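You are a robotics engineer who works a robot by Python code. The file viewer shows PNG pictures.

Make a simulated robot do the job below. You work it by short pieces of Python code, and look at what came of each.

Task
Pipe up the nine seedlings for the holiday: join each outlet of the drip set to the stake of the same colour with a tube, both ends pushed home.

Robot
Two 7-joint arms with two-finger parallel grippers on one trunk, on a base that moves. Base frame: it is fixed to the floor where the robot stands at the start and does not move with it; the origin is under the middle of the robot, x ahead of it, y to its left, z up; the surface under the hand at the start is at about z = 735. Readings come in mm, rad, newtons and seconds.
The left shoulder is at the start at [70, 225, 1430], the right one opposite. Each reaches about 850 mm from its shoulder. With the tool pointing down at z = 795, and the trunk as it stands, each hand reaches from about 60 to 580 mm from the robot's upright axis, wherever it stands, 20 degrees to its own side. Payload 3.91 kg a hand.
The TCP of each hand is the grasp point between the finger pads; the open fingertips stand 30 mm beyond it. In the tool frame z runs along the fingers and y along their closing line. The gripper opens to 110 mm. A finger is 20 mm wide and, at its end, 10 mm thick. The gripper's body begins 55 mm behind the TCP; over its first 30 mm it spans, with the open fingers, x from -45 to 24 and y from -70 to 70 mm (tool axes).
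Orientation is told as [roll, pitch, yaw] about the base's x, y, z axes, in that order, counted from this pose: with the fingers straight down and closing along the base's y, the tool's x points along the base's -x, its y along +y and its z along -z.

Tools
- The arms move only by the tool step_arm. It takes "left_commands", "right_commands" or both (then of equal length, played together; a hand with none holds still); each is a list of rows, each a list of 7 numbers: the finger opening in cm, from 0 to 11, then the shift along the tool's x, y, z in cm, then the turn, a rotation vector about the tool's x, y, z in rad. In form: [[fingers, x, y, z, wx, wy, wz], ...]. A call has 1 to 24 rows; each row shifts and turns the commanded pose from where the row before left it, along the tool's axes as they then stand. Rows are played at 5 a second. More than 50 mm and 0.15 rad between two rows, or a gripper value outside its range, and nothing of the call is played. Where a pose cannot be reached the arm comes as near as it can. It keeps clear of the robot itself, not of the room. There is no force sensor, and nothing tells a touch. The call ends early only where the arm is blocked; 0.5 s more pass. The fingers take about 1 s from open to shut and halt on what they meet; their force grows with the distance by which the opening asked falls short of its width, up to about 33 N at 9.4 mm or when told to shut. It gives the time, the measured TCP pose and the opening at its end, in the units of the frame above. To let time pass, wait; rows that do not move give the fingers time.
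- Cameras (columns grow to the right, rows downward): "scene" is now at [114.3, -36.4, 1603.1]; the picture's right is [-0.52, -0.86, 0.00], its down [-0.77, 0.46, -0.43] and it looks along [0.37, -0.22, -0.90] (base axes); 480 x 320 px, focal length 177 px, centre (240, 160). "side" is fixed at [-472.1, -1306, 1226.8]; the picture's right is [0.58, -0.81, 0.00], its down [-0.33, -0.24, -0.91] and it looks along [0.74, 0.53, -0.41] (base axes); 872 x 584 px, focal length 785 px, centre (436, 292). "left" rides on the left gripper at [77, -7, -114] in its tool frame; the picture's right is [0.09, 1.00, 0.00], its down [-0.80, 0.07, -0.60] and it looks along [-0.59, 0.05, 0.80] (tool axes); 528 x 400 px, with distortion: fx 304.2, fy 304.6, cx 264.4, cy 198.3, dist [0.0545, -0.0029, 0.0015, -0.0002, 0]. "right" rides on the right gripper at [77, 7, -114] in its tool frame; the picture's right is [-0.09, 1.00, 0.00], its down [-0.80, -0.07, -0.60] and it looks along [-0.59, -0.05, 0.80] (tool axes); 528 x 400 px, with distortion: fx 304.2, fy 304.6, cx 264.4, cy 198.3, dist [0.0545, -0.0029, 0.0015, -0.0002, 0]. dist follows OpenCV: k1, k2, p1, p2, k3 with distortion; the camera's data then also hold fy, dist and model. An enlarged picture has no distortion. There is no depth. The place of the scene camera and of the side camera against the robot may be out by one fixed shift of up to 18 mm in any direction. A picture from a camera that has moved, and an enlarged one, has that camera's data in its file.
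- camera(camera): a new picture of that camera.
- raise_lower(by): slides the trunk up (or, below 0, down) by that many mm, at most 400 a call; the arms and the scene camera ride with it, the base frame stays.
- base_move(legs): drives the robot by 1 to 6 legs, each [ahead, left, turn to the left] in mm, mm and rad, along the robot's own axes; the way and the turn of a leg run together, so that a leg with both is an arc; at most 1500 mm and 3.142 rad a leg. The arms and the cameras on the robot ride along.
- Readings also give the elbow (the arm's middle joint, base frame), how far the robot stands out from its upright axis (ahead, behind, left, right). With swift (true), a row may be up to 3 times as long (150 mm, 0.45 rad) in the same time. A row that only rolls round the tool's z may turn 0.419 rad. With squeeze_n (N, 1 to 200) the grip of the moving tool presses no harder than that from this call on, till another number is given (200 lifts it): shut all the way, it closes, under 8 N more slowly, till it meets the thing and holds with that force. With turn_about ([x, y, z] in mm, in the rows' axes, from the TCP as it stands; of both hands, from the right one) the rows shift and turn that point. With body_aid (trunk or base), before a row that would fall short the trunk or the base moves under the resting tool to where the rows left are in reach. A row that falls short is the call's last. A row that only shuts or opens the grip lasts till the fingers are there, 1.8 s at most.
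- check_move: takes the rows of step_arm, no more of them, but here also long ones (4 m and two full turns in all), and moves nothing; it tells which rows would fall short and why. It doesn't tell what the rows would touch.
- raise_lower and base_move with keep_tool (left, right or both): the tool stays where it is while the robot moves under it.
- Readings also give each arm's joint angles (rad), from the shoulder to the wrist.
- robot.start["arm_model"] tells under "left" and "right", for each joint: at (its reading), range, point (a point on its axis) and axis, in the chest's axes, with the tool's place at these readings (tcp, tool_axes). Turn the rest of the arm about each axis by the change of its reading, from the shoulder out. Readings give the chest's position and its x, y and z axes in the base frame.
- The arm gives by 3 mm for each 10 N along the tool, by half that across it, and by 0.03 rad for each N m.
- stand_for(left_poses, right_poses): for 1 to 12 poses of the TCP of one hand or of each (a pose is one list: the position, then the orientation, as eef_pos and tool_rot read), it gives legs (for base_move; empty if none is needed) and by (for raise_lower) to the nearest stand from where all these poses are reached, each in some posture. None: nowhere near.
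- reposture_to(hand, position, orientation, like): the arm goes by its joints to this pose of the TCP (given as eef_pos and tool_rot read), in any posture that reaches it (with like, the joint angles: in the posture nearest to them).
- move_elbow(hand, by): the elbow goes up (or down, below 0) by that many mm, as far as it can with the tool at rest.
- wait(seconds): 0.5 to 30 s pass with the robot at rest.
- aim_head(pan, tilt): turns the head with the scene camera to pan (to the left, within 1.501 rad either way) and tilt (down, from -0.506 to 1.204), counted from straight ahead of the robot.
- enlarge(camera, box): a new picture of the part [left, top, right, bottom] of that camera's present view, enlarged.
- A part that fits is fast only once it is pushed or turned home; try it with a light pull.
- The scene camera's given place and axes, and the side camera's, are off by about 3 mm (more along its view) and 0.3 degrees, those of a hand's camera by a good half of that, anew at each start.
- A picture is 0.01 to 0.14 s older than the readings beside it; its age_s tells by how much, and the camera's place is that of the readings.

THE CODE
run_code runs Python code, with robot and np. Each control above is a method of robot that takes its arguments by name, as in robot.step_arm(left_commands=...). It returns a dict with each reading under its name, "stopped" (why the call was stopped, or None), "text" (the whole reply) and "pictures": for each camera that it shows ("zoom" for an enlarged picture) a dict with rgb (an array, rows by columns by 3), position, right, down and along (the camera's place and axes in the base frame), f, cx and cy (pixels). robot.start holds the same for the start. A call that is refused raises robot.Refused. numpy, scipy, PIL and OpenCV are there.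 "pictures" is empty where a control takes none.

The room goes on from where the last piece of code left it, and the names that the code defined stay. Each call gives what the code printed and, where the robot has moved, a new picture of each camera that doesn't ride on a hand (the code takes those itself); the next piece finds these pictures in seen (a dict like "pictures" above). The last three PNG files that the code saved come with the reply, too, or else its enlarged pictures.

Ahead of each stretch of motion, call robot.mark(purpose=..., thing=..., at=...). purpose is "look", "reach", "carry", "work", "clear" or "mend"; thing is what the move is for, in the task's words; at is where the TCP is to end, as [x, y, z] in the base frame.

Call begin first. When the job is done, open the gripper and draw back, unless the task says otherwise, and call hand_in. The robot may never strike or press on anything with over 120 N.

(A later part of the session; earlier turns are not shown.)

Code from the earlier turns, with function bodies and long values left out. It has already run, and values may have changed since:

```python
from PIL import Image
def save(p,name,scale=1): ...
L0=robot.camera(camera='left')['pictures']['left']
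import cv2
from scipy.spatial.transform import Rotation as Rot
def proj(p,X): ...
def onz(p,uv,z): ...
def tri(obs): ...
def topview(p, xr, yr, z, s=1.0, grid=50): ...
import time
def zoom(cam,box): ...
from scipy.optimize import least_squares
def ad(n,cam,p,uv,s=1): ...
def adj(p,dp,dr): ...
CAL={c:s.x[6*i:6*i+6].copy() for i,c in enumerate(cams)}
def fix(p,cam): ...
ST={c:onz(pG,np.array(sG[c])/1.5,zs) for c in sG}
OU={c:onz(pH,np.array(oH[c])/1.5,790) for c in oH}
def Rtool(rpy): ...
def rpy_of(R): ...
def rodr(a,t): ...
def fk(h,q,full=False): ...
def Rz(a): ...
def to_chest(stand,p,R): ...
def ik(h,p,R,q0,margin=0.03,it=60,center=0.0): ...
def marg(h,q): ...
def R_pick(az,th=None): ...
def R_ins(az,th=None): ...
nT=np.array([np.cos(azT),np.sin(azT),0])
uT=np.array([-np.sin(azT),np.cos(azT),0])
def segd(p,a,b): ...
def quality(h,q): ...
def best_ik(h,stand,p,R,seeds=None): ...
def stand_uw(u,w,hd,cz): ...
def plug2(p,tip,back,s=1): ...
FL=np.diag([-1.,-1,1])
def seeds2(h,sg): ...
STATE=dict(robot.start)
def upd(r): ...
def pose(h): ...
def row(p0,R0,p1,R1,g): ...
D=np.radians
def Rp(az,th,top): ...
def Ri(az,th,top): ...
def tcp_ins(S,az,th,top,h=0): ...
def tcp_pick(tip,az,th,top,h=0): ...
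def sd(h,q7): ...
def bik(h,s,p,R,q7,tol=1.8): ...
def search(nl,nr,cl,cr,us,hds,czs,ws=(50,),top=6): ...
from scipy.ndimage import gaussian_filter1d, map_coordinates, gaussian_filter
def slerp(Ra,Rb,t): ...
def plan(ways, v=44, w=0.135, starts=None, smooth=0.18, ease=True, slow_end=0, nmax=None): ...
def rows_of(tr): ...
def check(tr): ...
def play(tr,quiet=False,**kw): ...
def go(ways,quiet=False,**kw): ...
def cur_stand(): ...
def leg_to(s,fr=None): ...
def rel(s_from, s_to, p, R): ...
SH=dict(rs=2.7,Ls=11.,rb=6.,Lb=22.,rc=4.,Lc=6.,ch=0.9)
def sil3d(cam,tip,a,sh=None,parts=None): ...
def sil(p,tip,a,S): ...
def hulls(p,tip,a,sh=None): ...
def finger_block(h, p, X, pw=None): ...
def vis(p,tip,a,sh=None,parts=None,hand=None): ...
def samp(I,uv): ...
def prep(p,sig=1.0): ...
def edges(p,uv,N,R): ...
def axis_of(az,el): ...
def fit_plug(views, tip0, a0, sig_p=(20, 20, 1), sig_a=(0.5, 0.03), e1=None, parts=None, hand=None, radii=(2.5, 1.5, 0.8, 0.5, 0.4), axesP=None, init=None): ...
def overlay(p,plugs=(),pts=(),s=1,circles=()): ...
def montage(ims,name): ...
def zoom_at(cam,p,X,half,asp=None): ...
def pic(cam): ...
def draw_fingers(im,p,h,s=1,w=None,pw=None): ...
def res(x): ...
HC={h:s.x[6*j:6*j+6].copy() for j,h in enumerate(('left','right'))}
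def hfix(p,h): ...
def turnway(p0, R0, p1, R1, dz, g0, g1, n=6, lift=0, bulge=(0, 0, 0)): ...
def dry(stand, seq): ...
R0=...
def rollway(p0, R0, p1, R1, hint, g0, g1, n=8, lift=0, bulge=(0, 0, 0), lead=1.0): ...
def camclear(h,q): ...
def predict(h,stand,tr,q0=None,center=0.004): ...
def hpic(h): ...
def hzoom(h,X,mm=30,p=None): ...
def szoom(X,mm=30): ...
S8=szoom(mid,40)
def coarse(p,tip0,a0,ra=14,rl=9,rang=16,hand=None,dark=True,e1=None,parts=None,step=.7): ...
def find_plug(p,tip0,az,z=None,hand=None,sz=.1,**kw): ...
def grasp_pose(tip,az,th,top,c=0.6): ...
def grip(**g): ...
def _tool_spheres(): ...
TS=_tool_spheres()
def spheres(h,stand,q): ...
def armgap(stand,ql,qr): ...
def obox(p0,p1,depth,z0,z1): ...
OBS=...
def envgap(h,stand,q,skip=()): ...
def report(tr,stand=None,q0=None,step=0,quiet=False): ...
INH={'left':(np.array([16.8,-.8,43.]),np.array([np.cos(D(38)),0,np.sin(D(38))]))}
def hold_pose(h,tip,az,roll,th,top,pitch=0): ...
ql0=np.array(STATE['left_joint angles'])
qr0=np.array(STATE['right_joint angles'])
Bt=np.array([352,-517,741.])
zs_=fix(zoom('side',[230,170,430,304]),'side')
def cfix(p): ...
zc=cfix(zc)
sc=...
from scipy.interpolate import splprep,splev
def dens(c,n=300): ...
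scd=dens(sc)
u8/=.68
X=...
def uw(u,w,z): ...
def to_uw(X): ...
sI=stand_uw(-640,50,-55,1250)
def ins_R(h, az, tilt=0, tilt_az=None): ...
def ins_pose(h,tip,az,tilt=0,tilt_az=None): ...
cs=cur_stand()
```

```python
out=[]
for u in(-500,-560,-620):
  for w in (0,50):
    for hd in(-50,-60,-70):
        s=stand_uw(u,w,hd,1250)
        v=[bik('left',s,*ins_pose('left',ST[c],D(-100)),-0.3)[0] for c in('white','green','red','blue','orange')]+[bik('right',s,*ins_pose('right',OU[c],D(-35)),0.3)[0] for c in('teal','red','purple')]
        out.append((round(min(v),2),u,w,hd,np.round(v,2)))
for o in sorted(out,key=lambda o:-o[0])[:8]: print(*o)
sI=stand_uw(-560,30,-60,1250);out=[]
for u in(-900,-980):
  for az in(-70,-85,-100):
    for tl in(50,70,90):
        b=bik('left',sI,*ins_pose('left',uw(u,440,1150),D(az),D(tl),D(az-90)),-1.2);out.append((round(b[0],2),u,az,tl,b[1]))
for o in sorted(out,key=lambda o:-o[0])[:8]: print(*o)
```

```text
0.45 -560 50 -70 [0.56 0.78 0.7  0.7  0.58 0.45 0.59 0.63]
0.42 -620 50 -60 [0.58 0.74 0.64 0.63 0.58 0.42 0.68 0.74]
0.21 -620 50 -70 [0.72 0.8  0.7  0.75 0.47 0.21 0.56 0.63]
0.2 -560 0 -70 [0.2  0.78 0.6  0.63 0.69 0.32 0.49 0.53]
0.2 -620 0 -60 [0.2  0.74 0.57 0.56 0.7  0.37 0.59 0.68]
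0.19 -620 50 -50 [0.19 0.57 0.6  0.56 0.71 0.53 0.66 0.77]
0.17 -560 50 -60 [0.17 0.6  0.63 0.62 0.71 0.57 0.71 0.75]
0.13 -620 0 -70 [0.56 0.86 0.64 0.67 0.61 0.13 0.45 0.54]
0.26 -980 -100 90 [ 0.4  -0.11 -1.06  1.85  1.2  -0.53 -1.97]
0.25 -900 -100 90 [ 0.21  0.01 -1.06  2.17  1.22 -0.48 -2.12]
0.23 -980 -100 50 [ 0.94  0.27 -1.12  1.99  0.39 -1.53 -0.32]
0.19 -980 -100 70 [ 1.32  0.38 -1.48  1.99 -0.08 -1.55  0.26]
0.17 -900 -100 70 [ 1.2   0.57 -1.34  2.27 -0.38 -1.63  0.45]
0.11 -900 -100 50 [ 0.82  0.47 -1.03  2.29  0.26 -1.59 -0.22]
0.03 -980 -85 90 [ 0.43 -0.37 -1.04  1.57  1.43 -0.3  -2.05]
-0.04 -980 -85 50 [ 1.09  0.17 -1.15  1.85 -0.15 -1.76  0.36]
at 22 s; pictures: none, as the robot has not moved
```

```python
sI=stand_uw(-570,50,-68,1250);cs=cur_stand()
for tipL,az,tl,pit in(((-950,430,1150),-115,90,0),((-950,430,1150),-125,90,0),((-950,430,1150),-115,110,0),((-950,430,1150),-115,110,15),((-950,430,1150),-125,130,10)):
    Pl,Rl=ins_pose('left',uw(*tipL),D(az),D(tl),D(az-90));Rl=rodr(np.cross([0,0,1.],axis_of(D(az),0)),D(pit))@Rl;Pl=uw(*tipL)-Rl@INH['left'][0]
    print(tipL,az,tl,pit,'tool z',Rl[:,2],'exit',to_uw(-Rl@INH['left'][1]))
    Pl,Rl=rel(sI,cs,Pl,Rl);Pr,Rr=rel(sI,cs,*ins_pose('right',uw(tipL[0]+20,tipL[1]-150,830),D(-40)))
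    ways={'left':rollway(*pose('left'),Pl,Rl,D(-60),0,0,n=8),'right':rollway(*pose('right'),Pr,Rr,D(90),28,40,n=8,lead=1.5)}
    tr=plan(ways);print(to_uw(Pl),to_uw(Pr));q=report(tr)
```

```text
(-950, 430, 1150) -115 90 0 tool z [ 0.22 -0.97 -0.  ] exit [ 0.12 -0.99  0.  ]
[-282.22  480.05 1149.2 ] [-319.94  351.72  869.06]
left 19 rows; end q [ 0.14  0.21 -0.93  2.3   0.96 -0.6  -1.92] err 0.0 margin 0.21@19 cam 160@12 env 70 laptop@0
right 19 rows; end q [-0.43  0.37 -0.42  2.19 -0.07 -0.77  0.18] err 0.0 margin 0.27@1 cam 92@4 env 111 table@4
  arm gap 30@4 end 109
(-950, 430, 1150) -125 90 0 tool z [ 0.05 -1.   -0.  ] exit [ 0.29 -0.96  0.  ]
[-274.98  483.57 1149.2 ] [-319.94  351.72  869.06]
left 19 rows; end q [-0.02  0.28 -0.64  2.38  0.41 -0.65 -1.61] err 0.0 margin 0.13@19 cam 158@14 env 70 laptop@0
right 19 rows; end q [-0.44  0.37 -0.42  2.19 -0.07 -0.77  0.18] err 0.0 margin 0.26@1 cam 92@5 env 111 table@4
  arm gap 35@4 end 143
(-950, 430, 1150) -115 110 0 tool z [ 0.19 -0.96  0.21] exit [ 0.11 -0.93 -0.34]
[-281.86  482.15 1135.57] [-319.94  351.72  869.06]
left 18 rows; end q [-0.04  0.24 -0.8   2.24  0.67 -0.24 -2.02] err 0.0 margin 0.28@18 cam 169@18 env 70 laptop@0
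right 18 rows; end q [-0.44  0.36 -0.41  2.19 -0.07 -0.77  0.17] err 0.0 margin 0.27@1 cam 92@4 env 111 table@4
  arm gap 33@4 end 106
(-950, 430, 1150) -115 110 15 tool z [ 0.18 -0.98 -0.  ] exit [ 0.2  -0.92 -0.33]
[-279.38  481.72 1142.1 ] [-319.94  351.72  869.06]
left 18 rows; end q [ 0.17  0.32 -0.93  2.32  0.9  -0.63 -2.21] err 0.0 margin 0.20@18 cam 165@11 env 70 laptop@0
right 18 rows; end q [-0.44  0.36 -0.41  2.19 -0.07 -0.77  0.17] err 0.0 margin 0.26@1 cam 92@4 env 111 table@4
  arm gap 34@4 end 123
(-950, 430, 1150) -125 130 10 tool z [-0.1  -0.96  0.25] exit [ 0.33 -0.7  -0.63]
[-271.05  492.37 1127.95] [-319.94  351.72  869.06]
left 18 rows; end q [-0.1   0.45 -0.52  2.25  0.19 -0.15 -1.98] err 0.0 margin 0.26@18 cam 168@18 env 70 laptop@0
right 18 rows; end q [-0.44  0.36 -0.41  2.19 -0.07 -0.77  0.17] err 0.0 margin 0.26@1 cam 92@4 env 111 table@4
  arm gap 36@1 end 140
at 22 s; pictures: none, as the robot has not moved
```

```python
tipL,az,tl,pit=(-960,440,1170),-115,110,15
Pl,Rl=ins_pose('left',uw(*tipL),D(az),D(tl),D(az-90));Rl=rodr(np.cross([0,0,1.],axis_of(D(az),0)),D(pit))@Rl;Pl=uw(*tipL)-Rl@INH['left'][0]
Pl,Rl=rel(sI,cs,Pl,Rl);Pr,Rr=rel(sI,cs,*ins_pose('right',uw(-960,255,820),D(-40)))
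WL=rollway(*pose('left'),Pl,Rl,D(-60),0,0,n=8,bulge=nT*15,lift=20);WR=rollway(*pose('right'),Pr,Rr,D(90),28,44,n=8,lead=1.5)
p0=pose('right')[0];WR=[(p0+(Pr-p0)*(1-(1-(i+1)/8)**2.5),R,g) for i,(p,R,g) in enumerate(WR)]
tr=plan({'left':WL,'right':WR},v=36,slow_end=2);report(tr);t=check(tr);print(t);assert t=='every row is in reach'
robot.mark(purpose='carry',thing='tube',at=[float(v) for v in Pl])
play(tr)
ims=[]
for i in range(3):
    ims.append(overlay(zoom('side',[100,0,480,330]),s=.55));print(robot.camera(camera='right')['text']);time.sleep(.25)
montage(ims,'a.png');montage([overlay(hpic('left')),overlay(hpic('right'))],'b.png')
```

```text
left 19 rows; end q [ 0.31  0.36 -0.96  2.3   0.94 -0.74 -2.16] err 0.0 margin 0.22@19 cam 161@12 env 70 laptop@0
right 19 rows; end q [-0.44  0.48 -0.31  2.18 -0.21 -0.69  0.36] err 0.0 margin 0.26@1 cam 90@5 env 114 table@0
  arm gap 36@0 end 166
every row is in reach
left 19 rows; err [ 0.4   2.63 -1.7 ] [-0.05  0.11 -0.37] w 11.8 q [ 0.17  0.26 -0.84  2.32  0.81 -0.69 -2.22]
right 19 rows; err [0.49 0.97 0.54] [ 0.18 -0.04 -0.16] w 44.2 q [-0.46  0.42 -0.28  2.17 -0.24 -0.7   0.31]
taken
taken
taken
at 28 s; pictures: scene, side, a.png, b.png
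```

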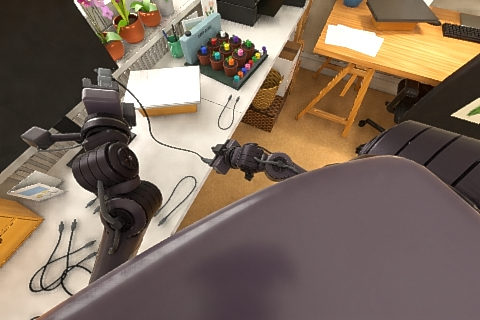

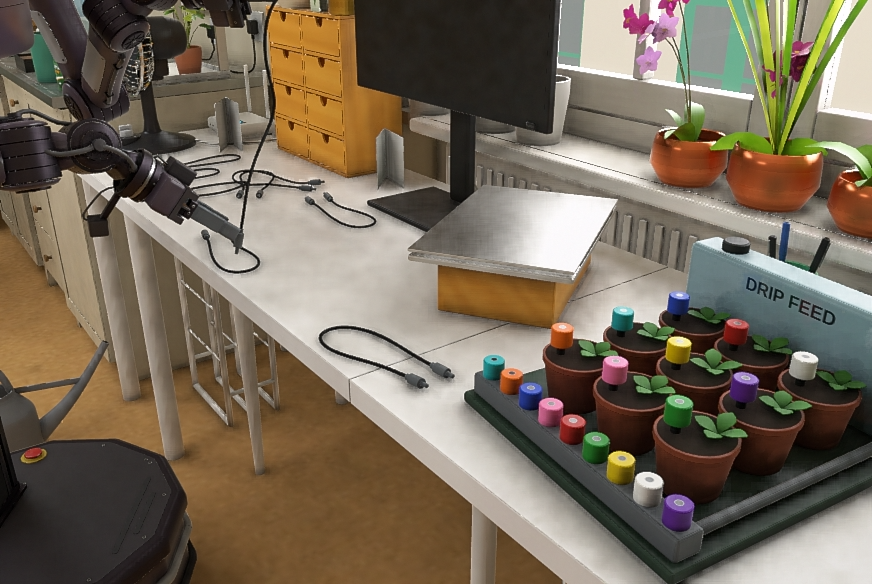

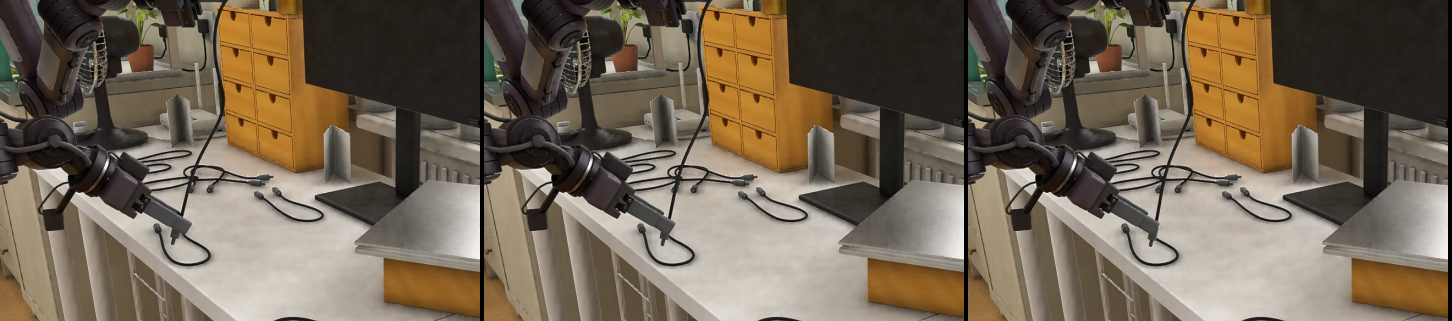

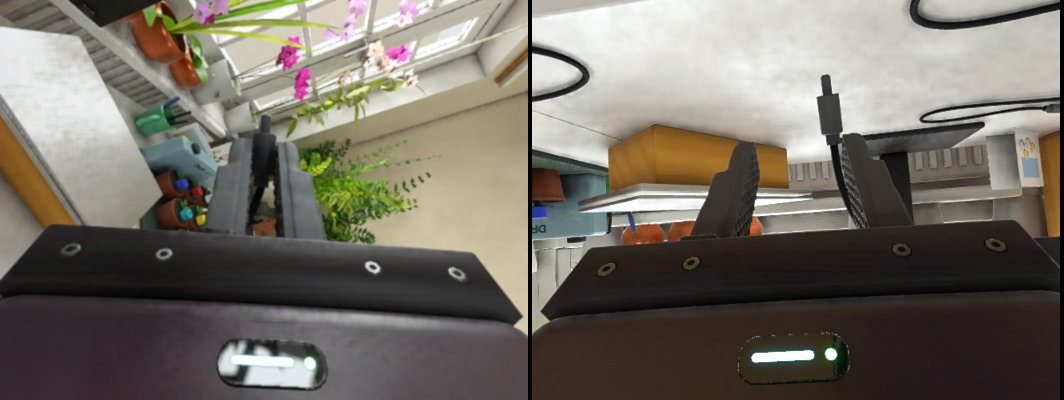

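```python
pr=hpic('right');ps=fix(pic('side'),'side');save(pr,'c.png')
Xg,e=tri([(pr,(826-532,76)),(ps,(236,253))]);print(Xg,e,pose('right')[1].T@(Xg-pose('right')[0]))
zs=[];tt=[]
for i in range(3):
    zs.append(hzoom('right',Xg+[0,0,18],26,p=pr));time.sleep(.3)
sz_=szoom(Xg+[0,0,18],25)
montage([overlay(z,s=.7) for z in zs],'a.png');save(sz_,'b.png')
print([float(np.abs(zs[i]['rgb'].astype(float)-zs[i+1]['rgb']).mean()) for i in range(2)],[z['age_s'] for z in zs])
```

```text
[ 246.39 -437.    795.03] [1.074974356533329, 1.074974356533375] [28.27 20.18 66.82]
[7.798930723272829, 16.632889040783777] [0.106, 0.106, 0.106]
at 30 s; pictures: c.png, a.png, b.png
```

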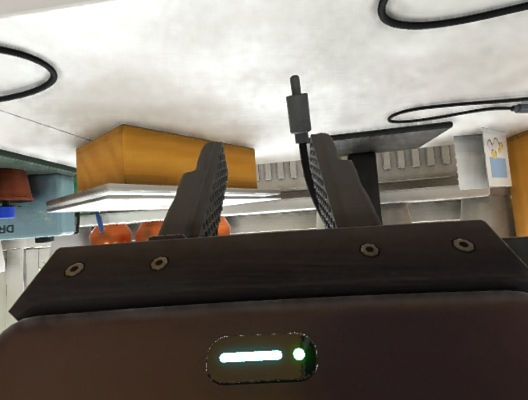

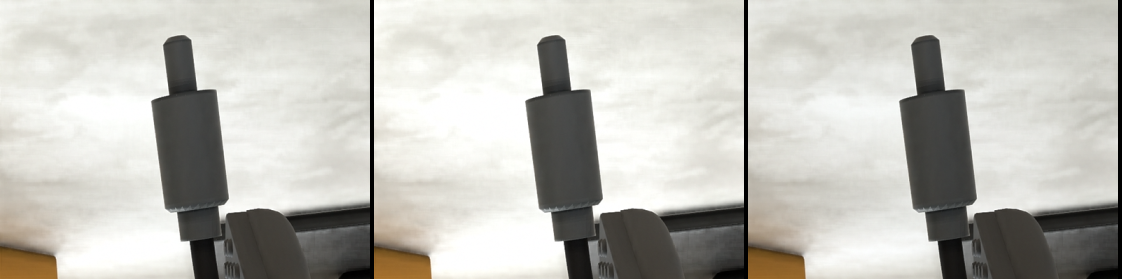

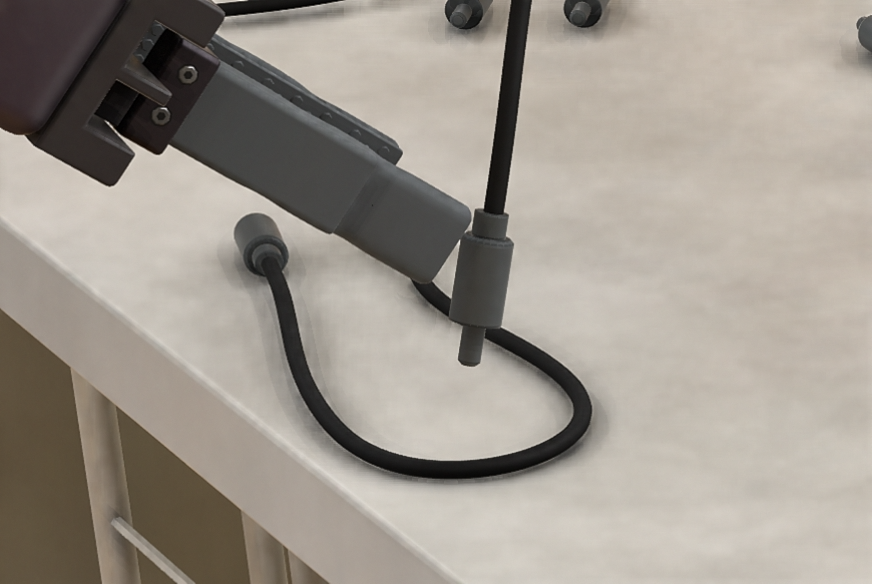

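```python
def unit(v): v=np.asarray(v,float);return v/np.linalg.norm(v)
def fit_one(p,tip,a,hand=None,parts=None,co=None,dark=True):
    v=unit(tip-a*20-p['position']);e1=unit(np.cross(v,a));A=np.stack([e1,np.cross(v,e1),v],1);sc=None
    if co: sc,tip,a=coarse(p,tip,a,e1=e1,hand=hand,parts=parts,dark=dark,step=.5,**co)
    t,a,e,w=fit_plug([p],tip,a,sig_p=(5,5,.02),sig_a=(.2,.001),e1=e1,axesP=A,hand=hand,parts=parts,radii=(.9,.6,.4))
    return t,a,(None if sc is None else round(float(sc),2),round(e,2),round(w,2))
def fit_two(p1,p2,tip,a,hand=None,parts=None,co1=dict(ra=4,rl=4,rang=12),co2=dict(ra=4,rl=4,rang=12),dark=False,off2=np.zeros(3)):
    t1,a1,t2,a2=tip,a,tip+off2,a
    for it in range(3):
        t1,a1,q1=fit_one(p1,t1,a1,hand,parts,co1 if it==0 else None,dark);t2,a2,q2=fit_one(p2,t2,a2,hand,parts,co2 if it==0 else None,dark)
        if it==0: Q=(q1,q2)
        n1=unit(np.cross(t1-p1['position'],a1));n2=unit(np.cross(t2-p2['position'],a2));an=unit(np.cross(n1,n2));an*=np.sign(an@a1)
        d1=unit(t1-an*16-p1['position']) if False else unit(t1-p1['position']);d2=unit(t2-p2['position'])
        k=np.linalg.lstsq(np.stack([d1,-d2],1),p2['position']-p1['position'],rcond=None)[0]
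        t1=p1['position']+k[0]*d1;t2=p2['position']+k[1]*d2;a1=a2=an
    return t1,an,t2,(Q,q1,q2,round(float(np.degrees(np.arccos(abs(n1@n2))))))
z=zs[-1]
t1,a,t2,q=fit_two(z,sz_,Xg,np.array([0,0,-1.]),hand='right');print(t1,a,t2-t1,q)
# measure the profile in the hand picture
S=[];v=unit(t1-z['position']);e1=unit(np.cross(v,a));mm=z['f']/((t1-z['position'])@z['along'])
for t in (3,7,14,20,28,35):
    r0=2.6 if t<10 else 6 if t<32 else 4;X=np.array([t1-a*t+e1*r0,t1-a*t-e1*r0]);uv=proj(z,X);N=unit(uv[0]-uv[1])*np.array([[1],[-1]]);E,w=edges(z,uv,N,8);print(t,np.linalg.norm(E[0]-E[1])/np.linalg.norm(uv[0]-uv[1])*2*r0)
montage([draw_fingers(overlay(z,[(t1,a)],s=1.5),z,'right',1.5),draw_fingers(overlay(sz_,[(t2,a)],s=2),sz_,'right',2)[250:850,600:1200]],'a.png')
```

```text
[ 247.88 -437.53  794.36] [ 0.13 -0.09 -0.99] [2.5  0.33 4.96] (((0.89, 0.05, 0.87), (0.64, 0.06, 0.53)), (None, 0.06, 0.89), (None, 0.08, 0.53), 72)
3 5.242346705032352
7 5.238865844229696
14 12.02947856347676
20 11.873179543859719
28 11.694017699415326
35 7.353419299193877
at 30 s; pictures: a.png
```

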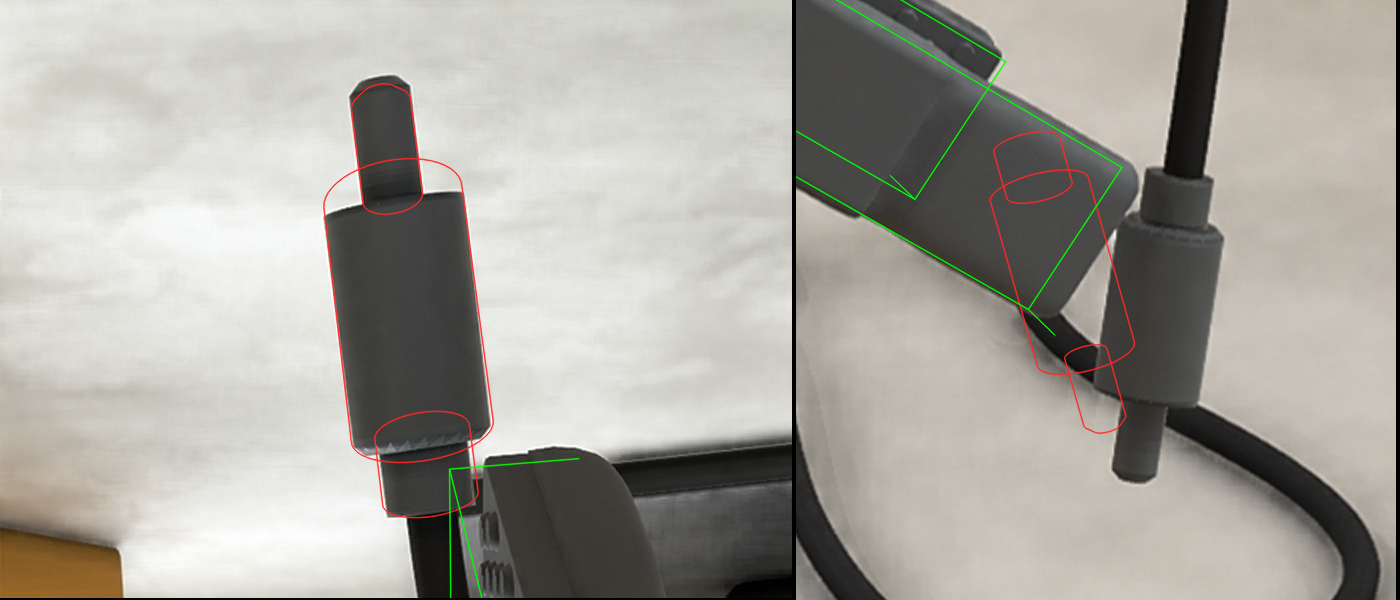

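```python
def init2(p1,u1,v1,p2,u2,v2):
    T,e=tri([(p1,u1),(p2,u2)]);Bk,e2=tri([(p1,v1),(p2,v2)]);return T,unit(T-Bk),(round(e[0],1),round(e2[0],1),round(float(np.linalg.norm(T-Bk)),1))
T0,a0,q=init2(z,(252,52),(286,342),sz_,(469,362),(491,212));print(T0,a0,q)
t1,a,t2,q=fit_two(z,sz_,T0,a0,hand='right',co1=dict(ra=3,rl=3,rang=4),co2=dict(ra=3,rl=3,rang=4));print(t1,a,t2-t1,q)
v=unit(t1-z['position']);e1=unit(np.cross(v,a))
for t in (3,7,14,20,28,35):
    r0=2.6 if t<10 else 6 if t<32 else 4;X=np.array([t1-a*t+e1*r0,t1-a*t-e1*r0]);uv=proj(z,X);N=unit(uv[0]-uv[1])*np.array([[1],[-1]]);E,w=edges(z,uv,N,8);print(t,np.linalg.norm(E[0]-E[1])/np.linalg.norm(uv[0]-uv[1])*2*r0)
montage([draw_fingers(overlay(z,[(t1,a)],s=1.5),z,'right',1.5),draw_fingers(overlay(sz_,[(t2,a)],s=2),sz_,'right',2)[250:850,600:1200]],'a.png')
```

```text
[ 252.07 -438.83  791.86] [-0.27  0.05 -0.96] (1.0, 0.7, 38.6)
[ 251.87 -438.92  791.67] [-0.28  0.05 -0.96] [0.47 0.06 0.92] (((1.0, 0.29, 1.0), (0.99, 0.23, 1.0)), (None, 0.3, 1.0), (None, 0.21, 1.0), 65)
3 5.434414408054702
7 5.4473300183439495
14 12.777838307739627
20 12.757838441204147
28 12.801340338172869
35 8.160161272293967
at 30 s; pictures: a.png
```

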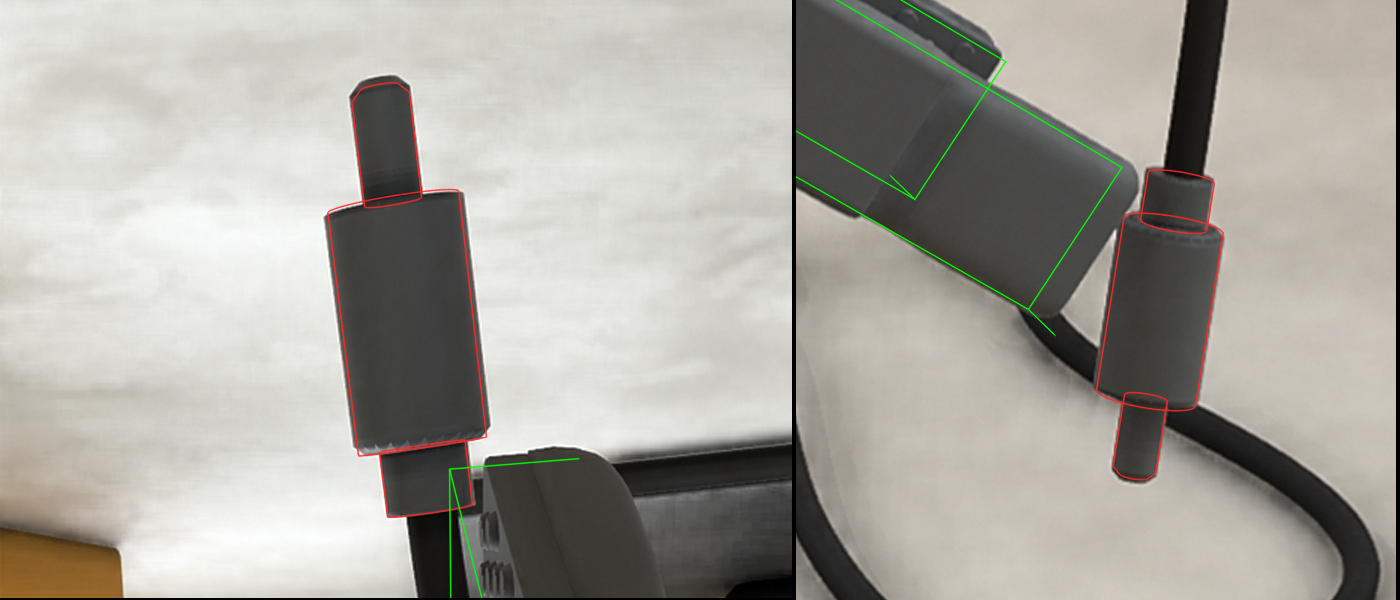

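```python
SH.update(rs=2.7,rb=6.35,rc=4.05,Ls=10.9,Lb=21.8,Lc=6.1,ch=0.8)
t1,a,t2,q=fit_two(z,sz_,t1,a,hand='right',co1=None,co2=None);print(t1,a,t2-t1,q)
def air_inh(th,top=0,n2=2.0,cl=3.2):
    th=D(th);at=np.array([np.cos(th),0,np.sin(th)]);nh=np.array([np.sin(th),0,-np.cos(th)]);tip=np.array([10,0,30.])-n2*nh+(SH['Ls']+cl)*at
    F_=FL if top else np.eye(3);return F_@tip,F_@at
def air_pose(tip,a,az,th,top=0):
    tp,at=air_inh(th,top);d=axis_of(az,0);d=unit(d-a*(d@a));zp=unit(np.array([0,0,1.])-at*at[2])
    R=np.stack([a,d,np.cross(a,d)],1)@np.stack([at,zp,np.cross(at,zp)],1).T
    return tip-R@tp,R,d
P0,R0_=pose('right');azh=np.arctan2(R0_[1,2],R0_[0,2]);P,R,d=air_pose(t1,a,azh,40);print(R0_.T@(P-P0),np.degrees(azh))
robot.mark(purpose='reach',thing='other end of the tube',at=[float(v) for v in P])
go({'right':[(P-d*22,slerp(R0_,R,.6),40),(P,R,34)]},v=14,w=.08)
z=hzoom('right',t1-a*18,24);sz_=szoom(t1-a*18,20)
t1b,ab,t2b,q=fit_two(z,sz_,t1,a,hand='right',co1=dict(ra=3,rl=3,rang=4),co2=dict(ra=3,rl=3,rang=4));P,R=pose('right');print(R.T@(t1b-P),R.T@ab,air_inh(40),q)
montage([draw_fingers(overlay(z,[(t1b,ab)]),z,'right'),draw_fingers(overlay(sz_,[(t2b,ab)]),sz_,'right')[100:500,200:650]],'a.png')
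```

```text
[ 251.58 -438.87  790.93] [-0.28  0.05 -0.96] [0.56 0.07 1.08] (((None, 0.03, 1.0), (None, 0.07, 1.0)), (None, 0.03, 1.0), (None, 0.07, 1.0), 65)
[-1.95 23.67 40.07] -23.575457638380456
right 6 rows; err [ 1.11 -0.39 -0.09] [-0.17  0.08 -0.  ] w 38.1 q [-0.21  0.3  -0.48  2.04 -0.11 -1.12  0.19]
[19.06 -1.   40.76] [0.75 0.   0.66] (array([19.52,  0.  , 40.6 ]), array([0.77, 0.  , 0.64])) (((0.98, 0.09, 1.0), (0.98, 0.11, 1.0)), (None, 0.04, 1.0), (None, 0.11, 1.0), 73)
at 32 s; pictures: scene, side, a.png
```

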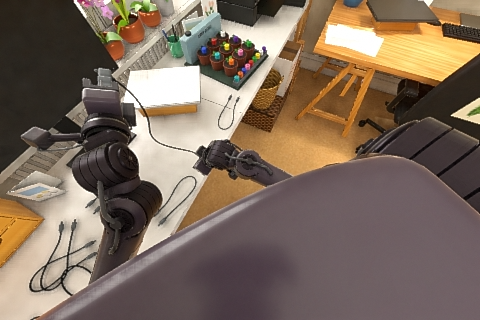

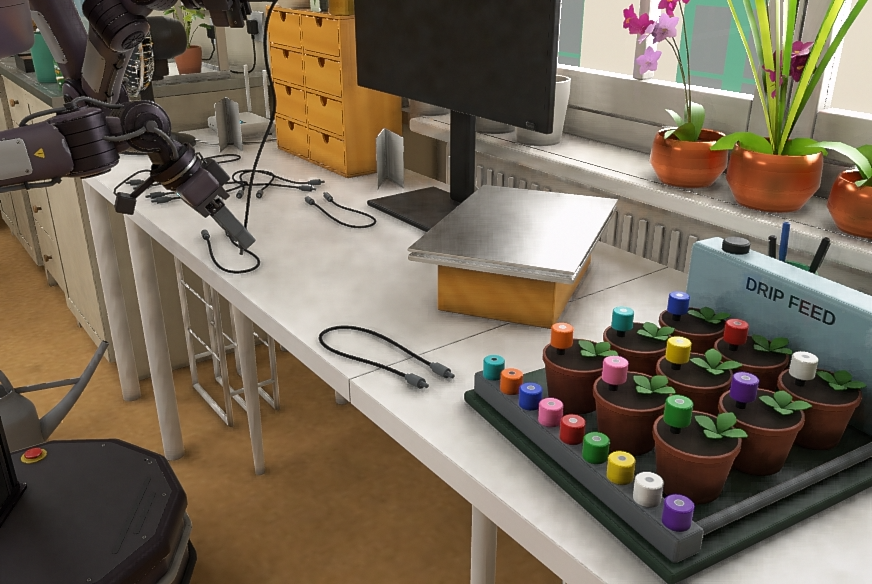

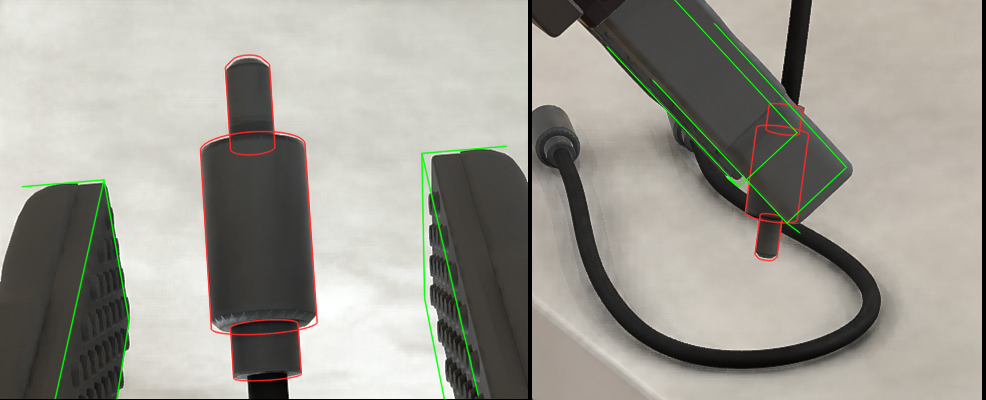

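```python
SH.update(Ls=10.6,Lb=22.0)
grip(right=0);print(STATE['right_gripper_width'])
def measure_inh(h,show=True,side=True):
    P,R=pose(h);tip=P+R@INH[h][0];a=R@INH[h][1];z=hzoom(h,tip-a*16,22)
    t,a2,q=fit_one(z,tip,a,hand=h,co=dict(ra=3,rl=3,rang=4),dark=False)
    print(h,R.T@(t-P),R.T@a2,q);return z,t,a2
INH['right']=(R.T@(t1b-P),R.T@ab)
z,t,a=measure_inh('right');P,R=pose('right');INH['right']=(R.T@(t-P),R.T@a);im1=overlay(z,[(t,a)])
z,t,a=measure_inh('left');im2=overlay(z,[(t,a)]);P,R=pose('left');INHL=(R.T@(t-P),R.T@a)
robot.mark(purpose='carry',thing='tube to the drip set',at=[float(v) for v in rel(cur_stand(),sI,*pose('right'))[0]])
r=upd(robot.base_move(legs=[leg_to(sI)]));print(r['stopped'],STATE['clock'],cur_stand(),sI,to_uw(pose('left')[0]),to_uw(pose('right')[0]))
montage([im2,im1],'a.png')
```

```text
11.7
right [19.61  0.59 41.39] [0.75 0.01 0.66] (0.98, 0.02, 1.0)
left [18.93  1.15 44.66] [ 0.79 -0.    0.62] (0.92, 0.08, 0.96)
None 35.8 (-130.1, -552.5, -1.191, 1249.6) (np.float64(-131.50442601932562), np.float64(-556.8721450542554), np.float64(-1.1868238913561442), 1250) [-925.95  404.39 1162.3 ] [-938.58  272.59  835.5 ]
at 36 s; pictures: scene, side, a.png
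```

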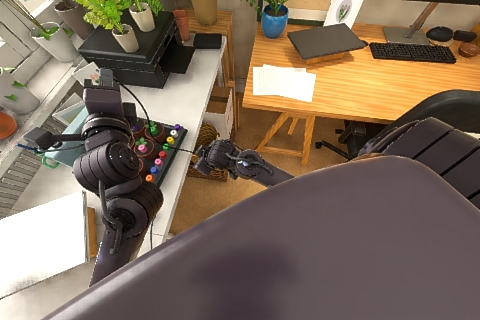

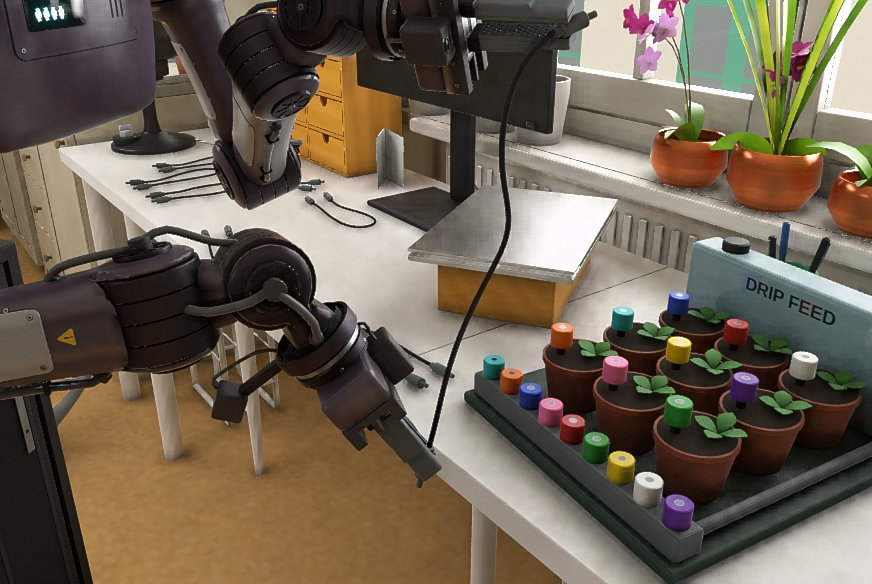

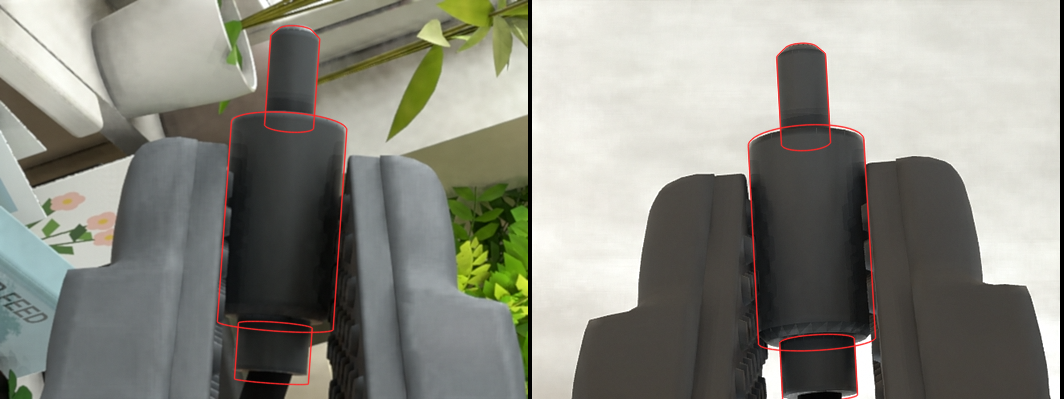

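```python
INH['left']=INHL
def inh2(h,co=dict(ra=3,rl=3,rang=8),off2=np.zeros(3)):
    P,R=pose(h);tip=P+R@INH[h][0];a=R@INH[h][1];z=hzoom(h,tip-a*16,22);s=szoom(tip-a*12,18)
    t1,a,t2,q=fit_two(z,s,tip,a,hand=h,co1=dict(ra=1.5,rl=1.5,rang=0),co2=co,off2=off2)
    at=R.T@a;print(h,'tip',R.T@(t1-P),'axis',at,'th %.1f'%np.degrees(np.arctan2(at[2],abs(at[0]))),'miss',t2-t1,q)
    return z,s,t1,a,t2
for h,nm in(('left','a.png'),('right','b.png')):
    z,s,t1,a,t2=inh2(h)
    montage([draw_fingers(overlay(z,[(t1,a)]),z,h),draw_fingers(overlay(s,[(t2,a)]),s,h)],nm)
```

```text
left tip [19.36 -0.76 39.25] axis [0.79 0.   0.61] th 37.4 miss [-0.18  0.17 -1.16] (((0.89, 0.1, 1.0), (0.56, 0.02, 0.68)), (None, 0.1, 1.0), (None, 0.06, 1.0), 32)
right tip [21.54  1.12 38.86] axis [0.76 0.   0.65] th 40.7 miss [ 1.3  -0.02  1.32] (((0.98, 0.03, 1.0), (1.0, 0.06, 1.0)), (None, 0.04, 1.0), (None, 0.09, 1.0), 70)
at 36 s; pictures: a.png, b.png
```

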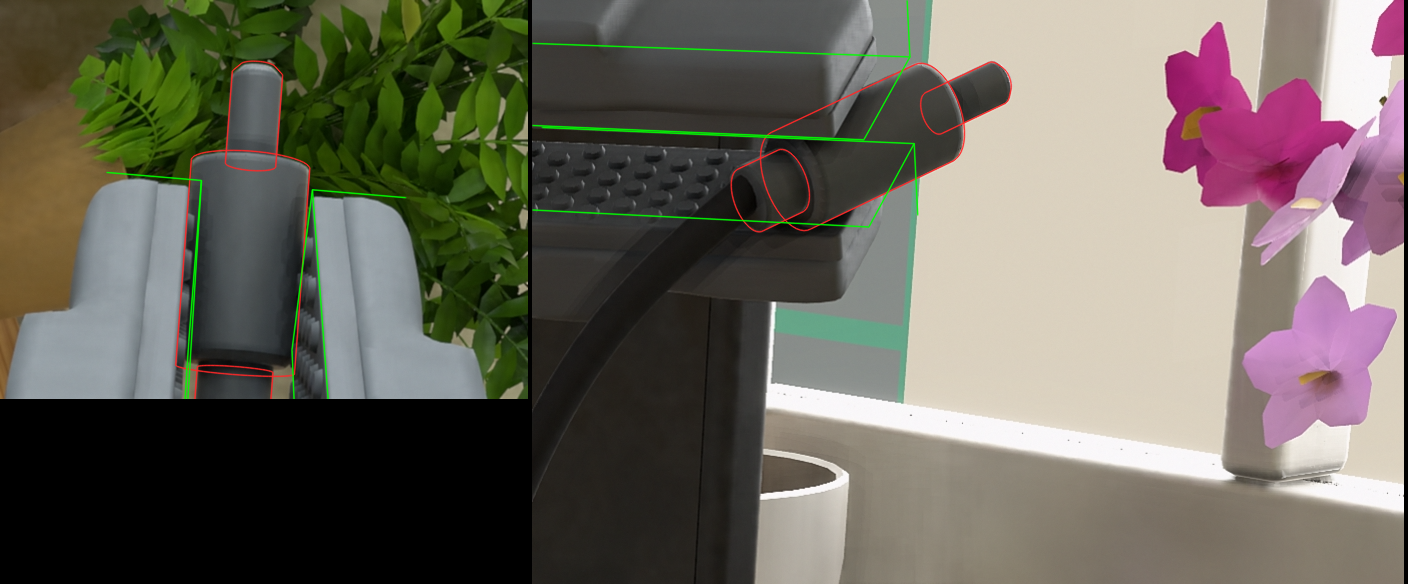

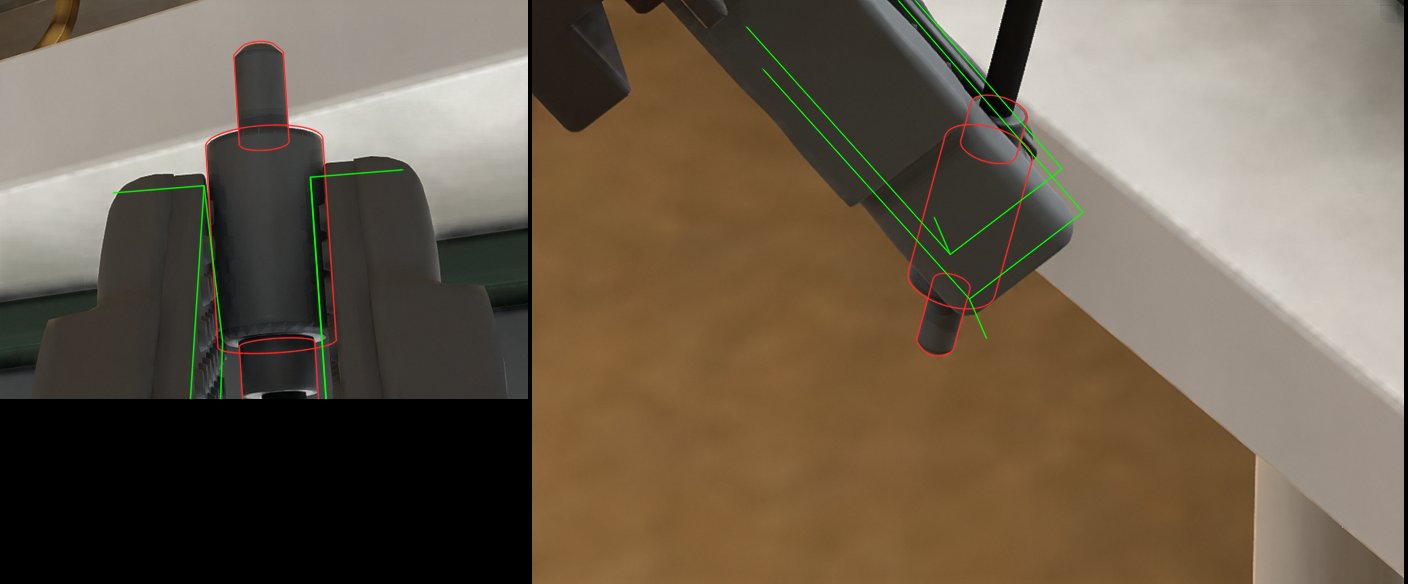

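```python
def camR(p):
    M=np.stack([p['right'],p['down'],p['along']],1);U,_,V=np.linalg.svd(M);return U@V
TG={}
for h,p0_ in(('left',L0),('right',R0)):
    P=np.array(robot.start[h+'_eef_pos']);R=Rtool(robot.start[h+'_tool_rot']);TG[h]=(R.T@(p0_['position']-P),R.T@camR(p0_))
def pose_from(p,h):
    R=camR(p)@TG[h][1].T;return p['position']-R@TG[h][0],R
for h in('left','right'):
    for i in range(2):
        P,R=pose_from(pic(h),h);P0,R0_=pose(h);print(h,P-P0,np.degrees(Rot.from_matrix(R@R0_.T).as_rotvec()))
def hfix(p,h):
    P,R=pose_from(p,h);STATE[h+'_eef_pos']=list(P);STATE[h+'_tool_rot']=list(rpy_of(R));q=adj(p,R@HC[h][:3],R@HC[h][3:]/1000);q['pw']=(P,R);return q
ims=[]
for h,nm in(('left','a.png'),('right','b.png')):
    hpic(h);z,s,t1,a,t2=inh2(h)
    ims.append(draw_fingers(overlay(z,[(t1,a)]),z,h));ims.append(draw_fingers(overlay(s,[(t2,a)],s=.68),s,h,.68)[:,150:450])
montage(ims,'a.png')
```

```text
Traceback (most recent call last):
  File "code42", line 6, in <module>
    P=np.array(robot.start[h+'_eef_pos']);R=Rtool(robot.start[h+'_tool_rot']);TG[h]=(R.T@(p0_['position']-P),R.T@camR(p0_))
                                                                                          ~~~^^^^^^^^^^^^
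IndexError: only integers, slices (`:`), ellipsis (`...`), numpy.newaxis (`None`) and integer or boolean arrays are valid indices
at 36 s; pictures: none, as the robot has not moved
```

```python
TG={}
for h in('left','right'):
    p0_=robot.start['pictures'][h];P=np.array(robot.start[h+'_eef_pos']);R=Rtool(robot.start[h+'_tool_rot']);TG[h]=(R.T@(p0_['position']-P),R.T@camR(p0_))
def pose_from(p,h):
    R=camR(p)@TG[h][1].T;return p['position']-R@TG[h][0],R
for h in('left','right'):
    for i in range(2):
        P,R=pose_from(pic(h),h);P0,R0_=pose(h);print(h,P-P0,np.degrees(Rot.from_matrix(R@R0_.T).as_rotvec()))
def hfix(p,h):
    P,R=pose_from(p,h);STATE[h+'_eef_pos']=list(P);STATE[h+'_tool_rot']=list(rpy_of(R));q=adj(p,R@HC[h][:3],R@HC[h][3:]/1000);q['pw']=(P,R);return q
ims=[]
for h,nm in(('left','a.png'),('right','b.png')):
    hpic(h);z,s,t1,a,t2=inh2(h)
    ims.append(draw_fingers(overlay(z,[(t1,a)]),z,h)[:,100:430]);ims.append(draw_fingers(overlay(s,[(t2,a)],s=.68),s,h,.68)[:,150:450])
montage(ims,'a.png')
```

```text
left [ 0.09  0.32 -0.65] [ 0.04  0.02 -0.04]
left [ 0.09  0.32 -0.65] [ 0.04  0.02 -0.04]
right [-0.13  0.97 -1.63] [-0.    0.06  0.16]
right [-0.13  0.97 -1.63] [-0.    0.06  0.16]
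left tip [19.09 -0.05 40.57] axis [0.79 0.   0.61] th 37.5 miss [-0.07  0.07 -0.44] (((0.97, 0.11, 1.0), (0.63, 0.02, 0.67)), (None, 0.1, 1.0), (None, 0.02, 0.67), 31)
right tip [19.99  0.36 38.03] axis [0.75 0.01 0.67] th 41.7 miss [ 1.33 -0.02  1.35] (((0.97, 0.02, 1.0), (0.98, 0.09, 1.0)), (None, 0.04, 1.0), (None, 0.05, 1.0), 71)
at 36 s; pictures: a.png
```

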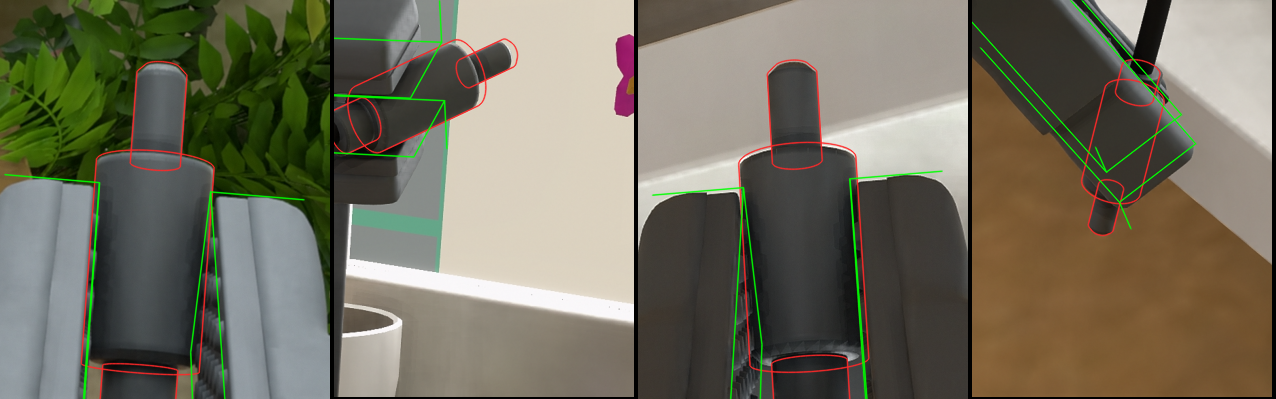

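```python
CAP=dict(r=12.6,rh=3.95,H=22.,rnd=1.0)
def circ_pts(p,C,r,ph):
    X=C+r*np.c_[np.cos(ph),np.sin(ph),0*ph];T=np.c_[-np.sin(ph),np.cos(ph),0*ph];uv=proj(p,X);t=proj(p,X+.1*T)-uv
    N=np.c_[t[:,1],-t[:,0]];N/=np.linalg.norm(N,axis=1)[:,None];N*=np.sign(np.sum(N*(uv-proj(p,C)),1))[:,None];return uv,N
def cap_pts(p,C,hole=True,dr=0):
    v=p['position']-C;az=np.arctan2(v[1],v[0]);U=[];NN=[]
    if hole: uv,N=circ_pts(p,C,CAP['rh'],az+np.linspace(0,2*np.pi,32,endpoint=False));U.append(uv);NN.append(N)
    uv,N=circ_pts(p,C-[0,0,.3],CAP['r']-.35+dr,az+np.pi+np.linspace(-1.1,1.1,20));U.append(uv);NN.append(N)
    al=np.arccos(CAP['r']/np.hypot(v[0],v[1]))
    for sg in(1,-1):
        rad=axis_of(az+sg*al,0);X=C+rad*(CAP['r']+dr)-np.linspace(2.5,14,14)[:,None]*[0,0,1.];uv=proj(p,X);t=uv[-1]-uv[0];n=unit([t[1],-t[0]]);n*=np.sign(n@(proj(p,X[:1]+rad)[0]-uv[0]));U.append(uv);NN.append(np.tile(n,(14,1)))
    return np.concatenate(U),np.concatenate(NN)
def fit_cap(p,C0,search=4.,hole=True,mask=None):
    v=unit(C0-p['position']);e1=unit(np.cross(v,[0,0,1.]));e2=np.cross(v,e1);mm=p['f']/((C0-p['position'])@p['along']);C=C0.copy();hh,ww=p['rgb'].shape[:2]
    def okp(uv):
        ok=(uv[:,0]>2)&(uv[:,1]>2)&(uv[:,0]<ww-2)&(uv[:,1]<hh-2)
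        if mask: ok&=np.array([all(cv2.pointPolygonTest(m,tuple(map(float,u)),True)<-.5*mm for m in mask) for u in uv])
        return ok
    sc=None
    if search:
        I=gaussian_filter(prep(p),(1.5,1.5,0));GY,GX=np.gradient(I,axis=(0,1));uv,N=cap_pts(p,C,hole)
        g=np.arange(-search,search+.01,.3);A,B=[x.ravel() for x in np.meshgrid(g,g)];sh=proj(p,C+A[:,None]*e1+B[:,None]*e2)-proj(p,C);U=uv[None]+sh[:,None];co=[U[...,1]-.5,U[...,0]-.5]
        s_=np.clip(np.sqrt(sum((map_coordinates(GX[...,k],co,order=1)*N[:,0]+map_coordinates(GY[...,k],co,order=1)*N[:,1])**2 for k in range(3)))/10,0,1).mean(1);k=s_.argmax();C=C+A[k]*e1+B[k]*e2;sc=round(float(s_[k]),2)
    dr=0
    for R in(.8,.5,.35):
        uv,N=cap_pts(p,C,hole,dr);ok=okp(uv);E,w=edges(p,uv,N,max(2,R*mm));w=w*ok
        f=lambda x:np.r_[np.sum((cap_pts(p,C+x[0]*e1+x[1]*e2,hole,dr+x[2])[0]-E)*N,1)/mm*w/(R*.4),(dr+x[2])/.2]
        s_=least_squares(f,np.zeros(3),loss='cauchy',max_nfev=15);C=C+s_.x[0]*e1+s_.x[1]*e2;dr+=s_.x[2]
    return C,(sc,round(float(np.median(abs(s_.fun))*R*.4),2),round(float(dr),2))
def draw_cap(im,p,C,s=1):
    for u in cap_pts(p,C)[0]*s: cv2.circle(im,(int(round((u[0]-.5)*16)),int(round((u[1]-.5)*16))),10,(0,255,255),-1,cv2.LINE_AA,4)
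    return im
SOCK={};ims=[]
for kind,Dd in(('s',ST),('o',OU)):
    for c,X in Dd.items():
        z=szoom(X,14);C,q=fit_cap(z,X,2.);SOCK[kind,c]=C;print(kind,c,C,q);u=proj(z,C)[0].astype(int)
        im=draw_cap(overlay(z),z,C);ims.append(np.pad(im,((150,150),(150,150),(0,0)))[u[1]+90:u[1]+260,u[0]+60:u[0]+240])
Image.fromarray(np.concatenate([np.concatenate(ims[i:i+6],1) for i in(0,6,12)],0)).save('a.png')
```

```text
s blue [  379.26 -1056.36   840.47] (0.72, 0.06, -0.79)
s red [  342.79 -1133.47   840.16] (0.79, 0.06, -0.7)
s white [  305.92 -1210.66   840.18] (0.45, 0.02, -0.62)
s teal [  302.01 -1019.58   840.55] (0.65, 0.06, -0.75)
s yellow [  265.48 -1096.67   840.53] (0.77, 0.05, -0.65)
s purple [  228.59 -1173.91   840.19] (0.72, 0.06, -0.7)
s orange [ 224.89 -982.73  840.5 ] (0.64, 0.07, -0.83)
s pink [  187.64 -1060.09   840.37] (0.64, 0.05, -0.62)
s green [  151.47 -1137.03   840.47] (0.64, 0.06, -0.67)
o teal [ 199.96 -913.91  789.84] (0.77, 0.05, -0.61)
o orange [ 184.86 -945.63  789.76] (0.82, 0.06, -0.55)
o blue [ 170.3  -977.21  789.71] (0.79, 0.1, -0.58)
o pink [  154.46 -1009.53   789.9 ] (0.81, 0.05, -0.51)
o red [  139.74 -1041.24   789.92] (0.81, 0.13, -0.5)
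o green [  124.46 -1073.16   790.01] (0.78, 0.12, -0.45)
o yellow [  109.23 -1105.05   789.95] (0.79, 0.06, -0.47)
o white [   93.86 -1137.01   789.58] (0.56, 0.03, -0.45)
o purple [   78.65 -1168.98   789.95] (0.71, 0.12, -0.61)
at 36 s; pictures: a.png
```

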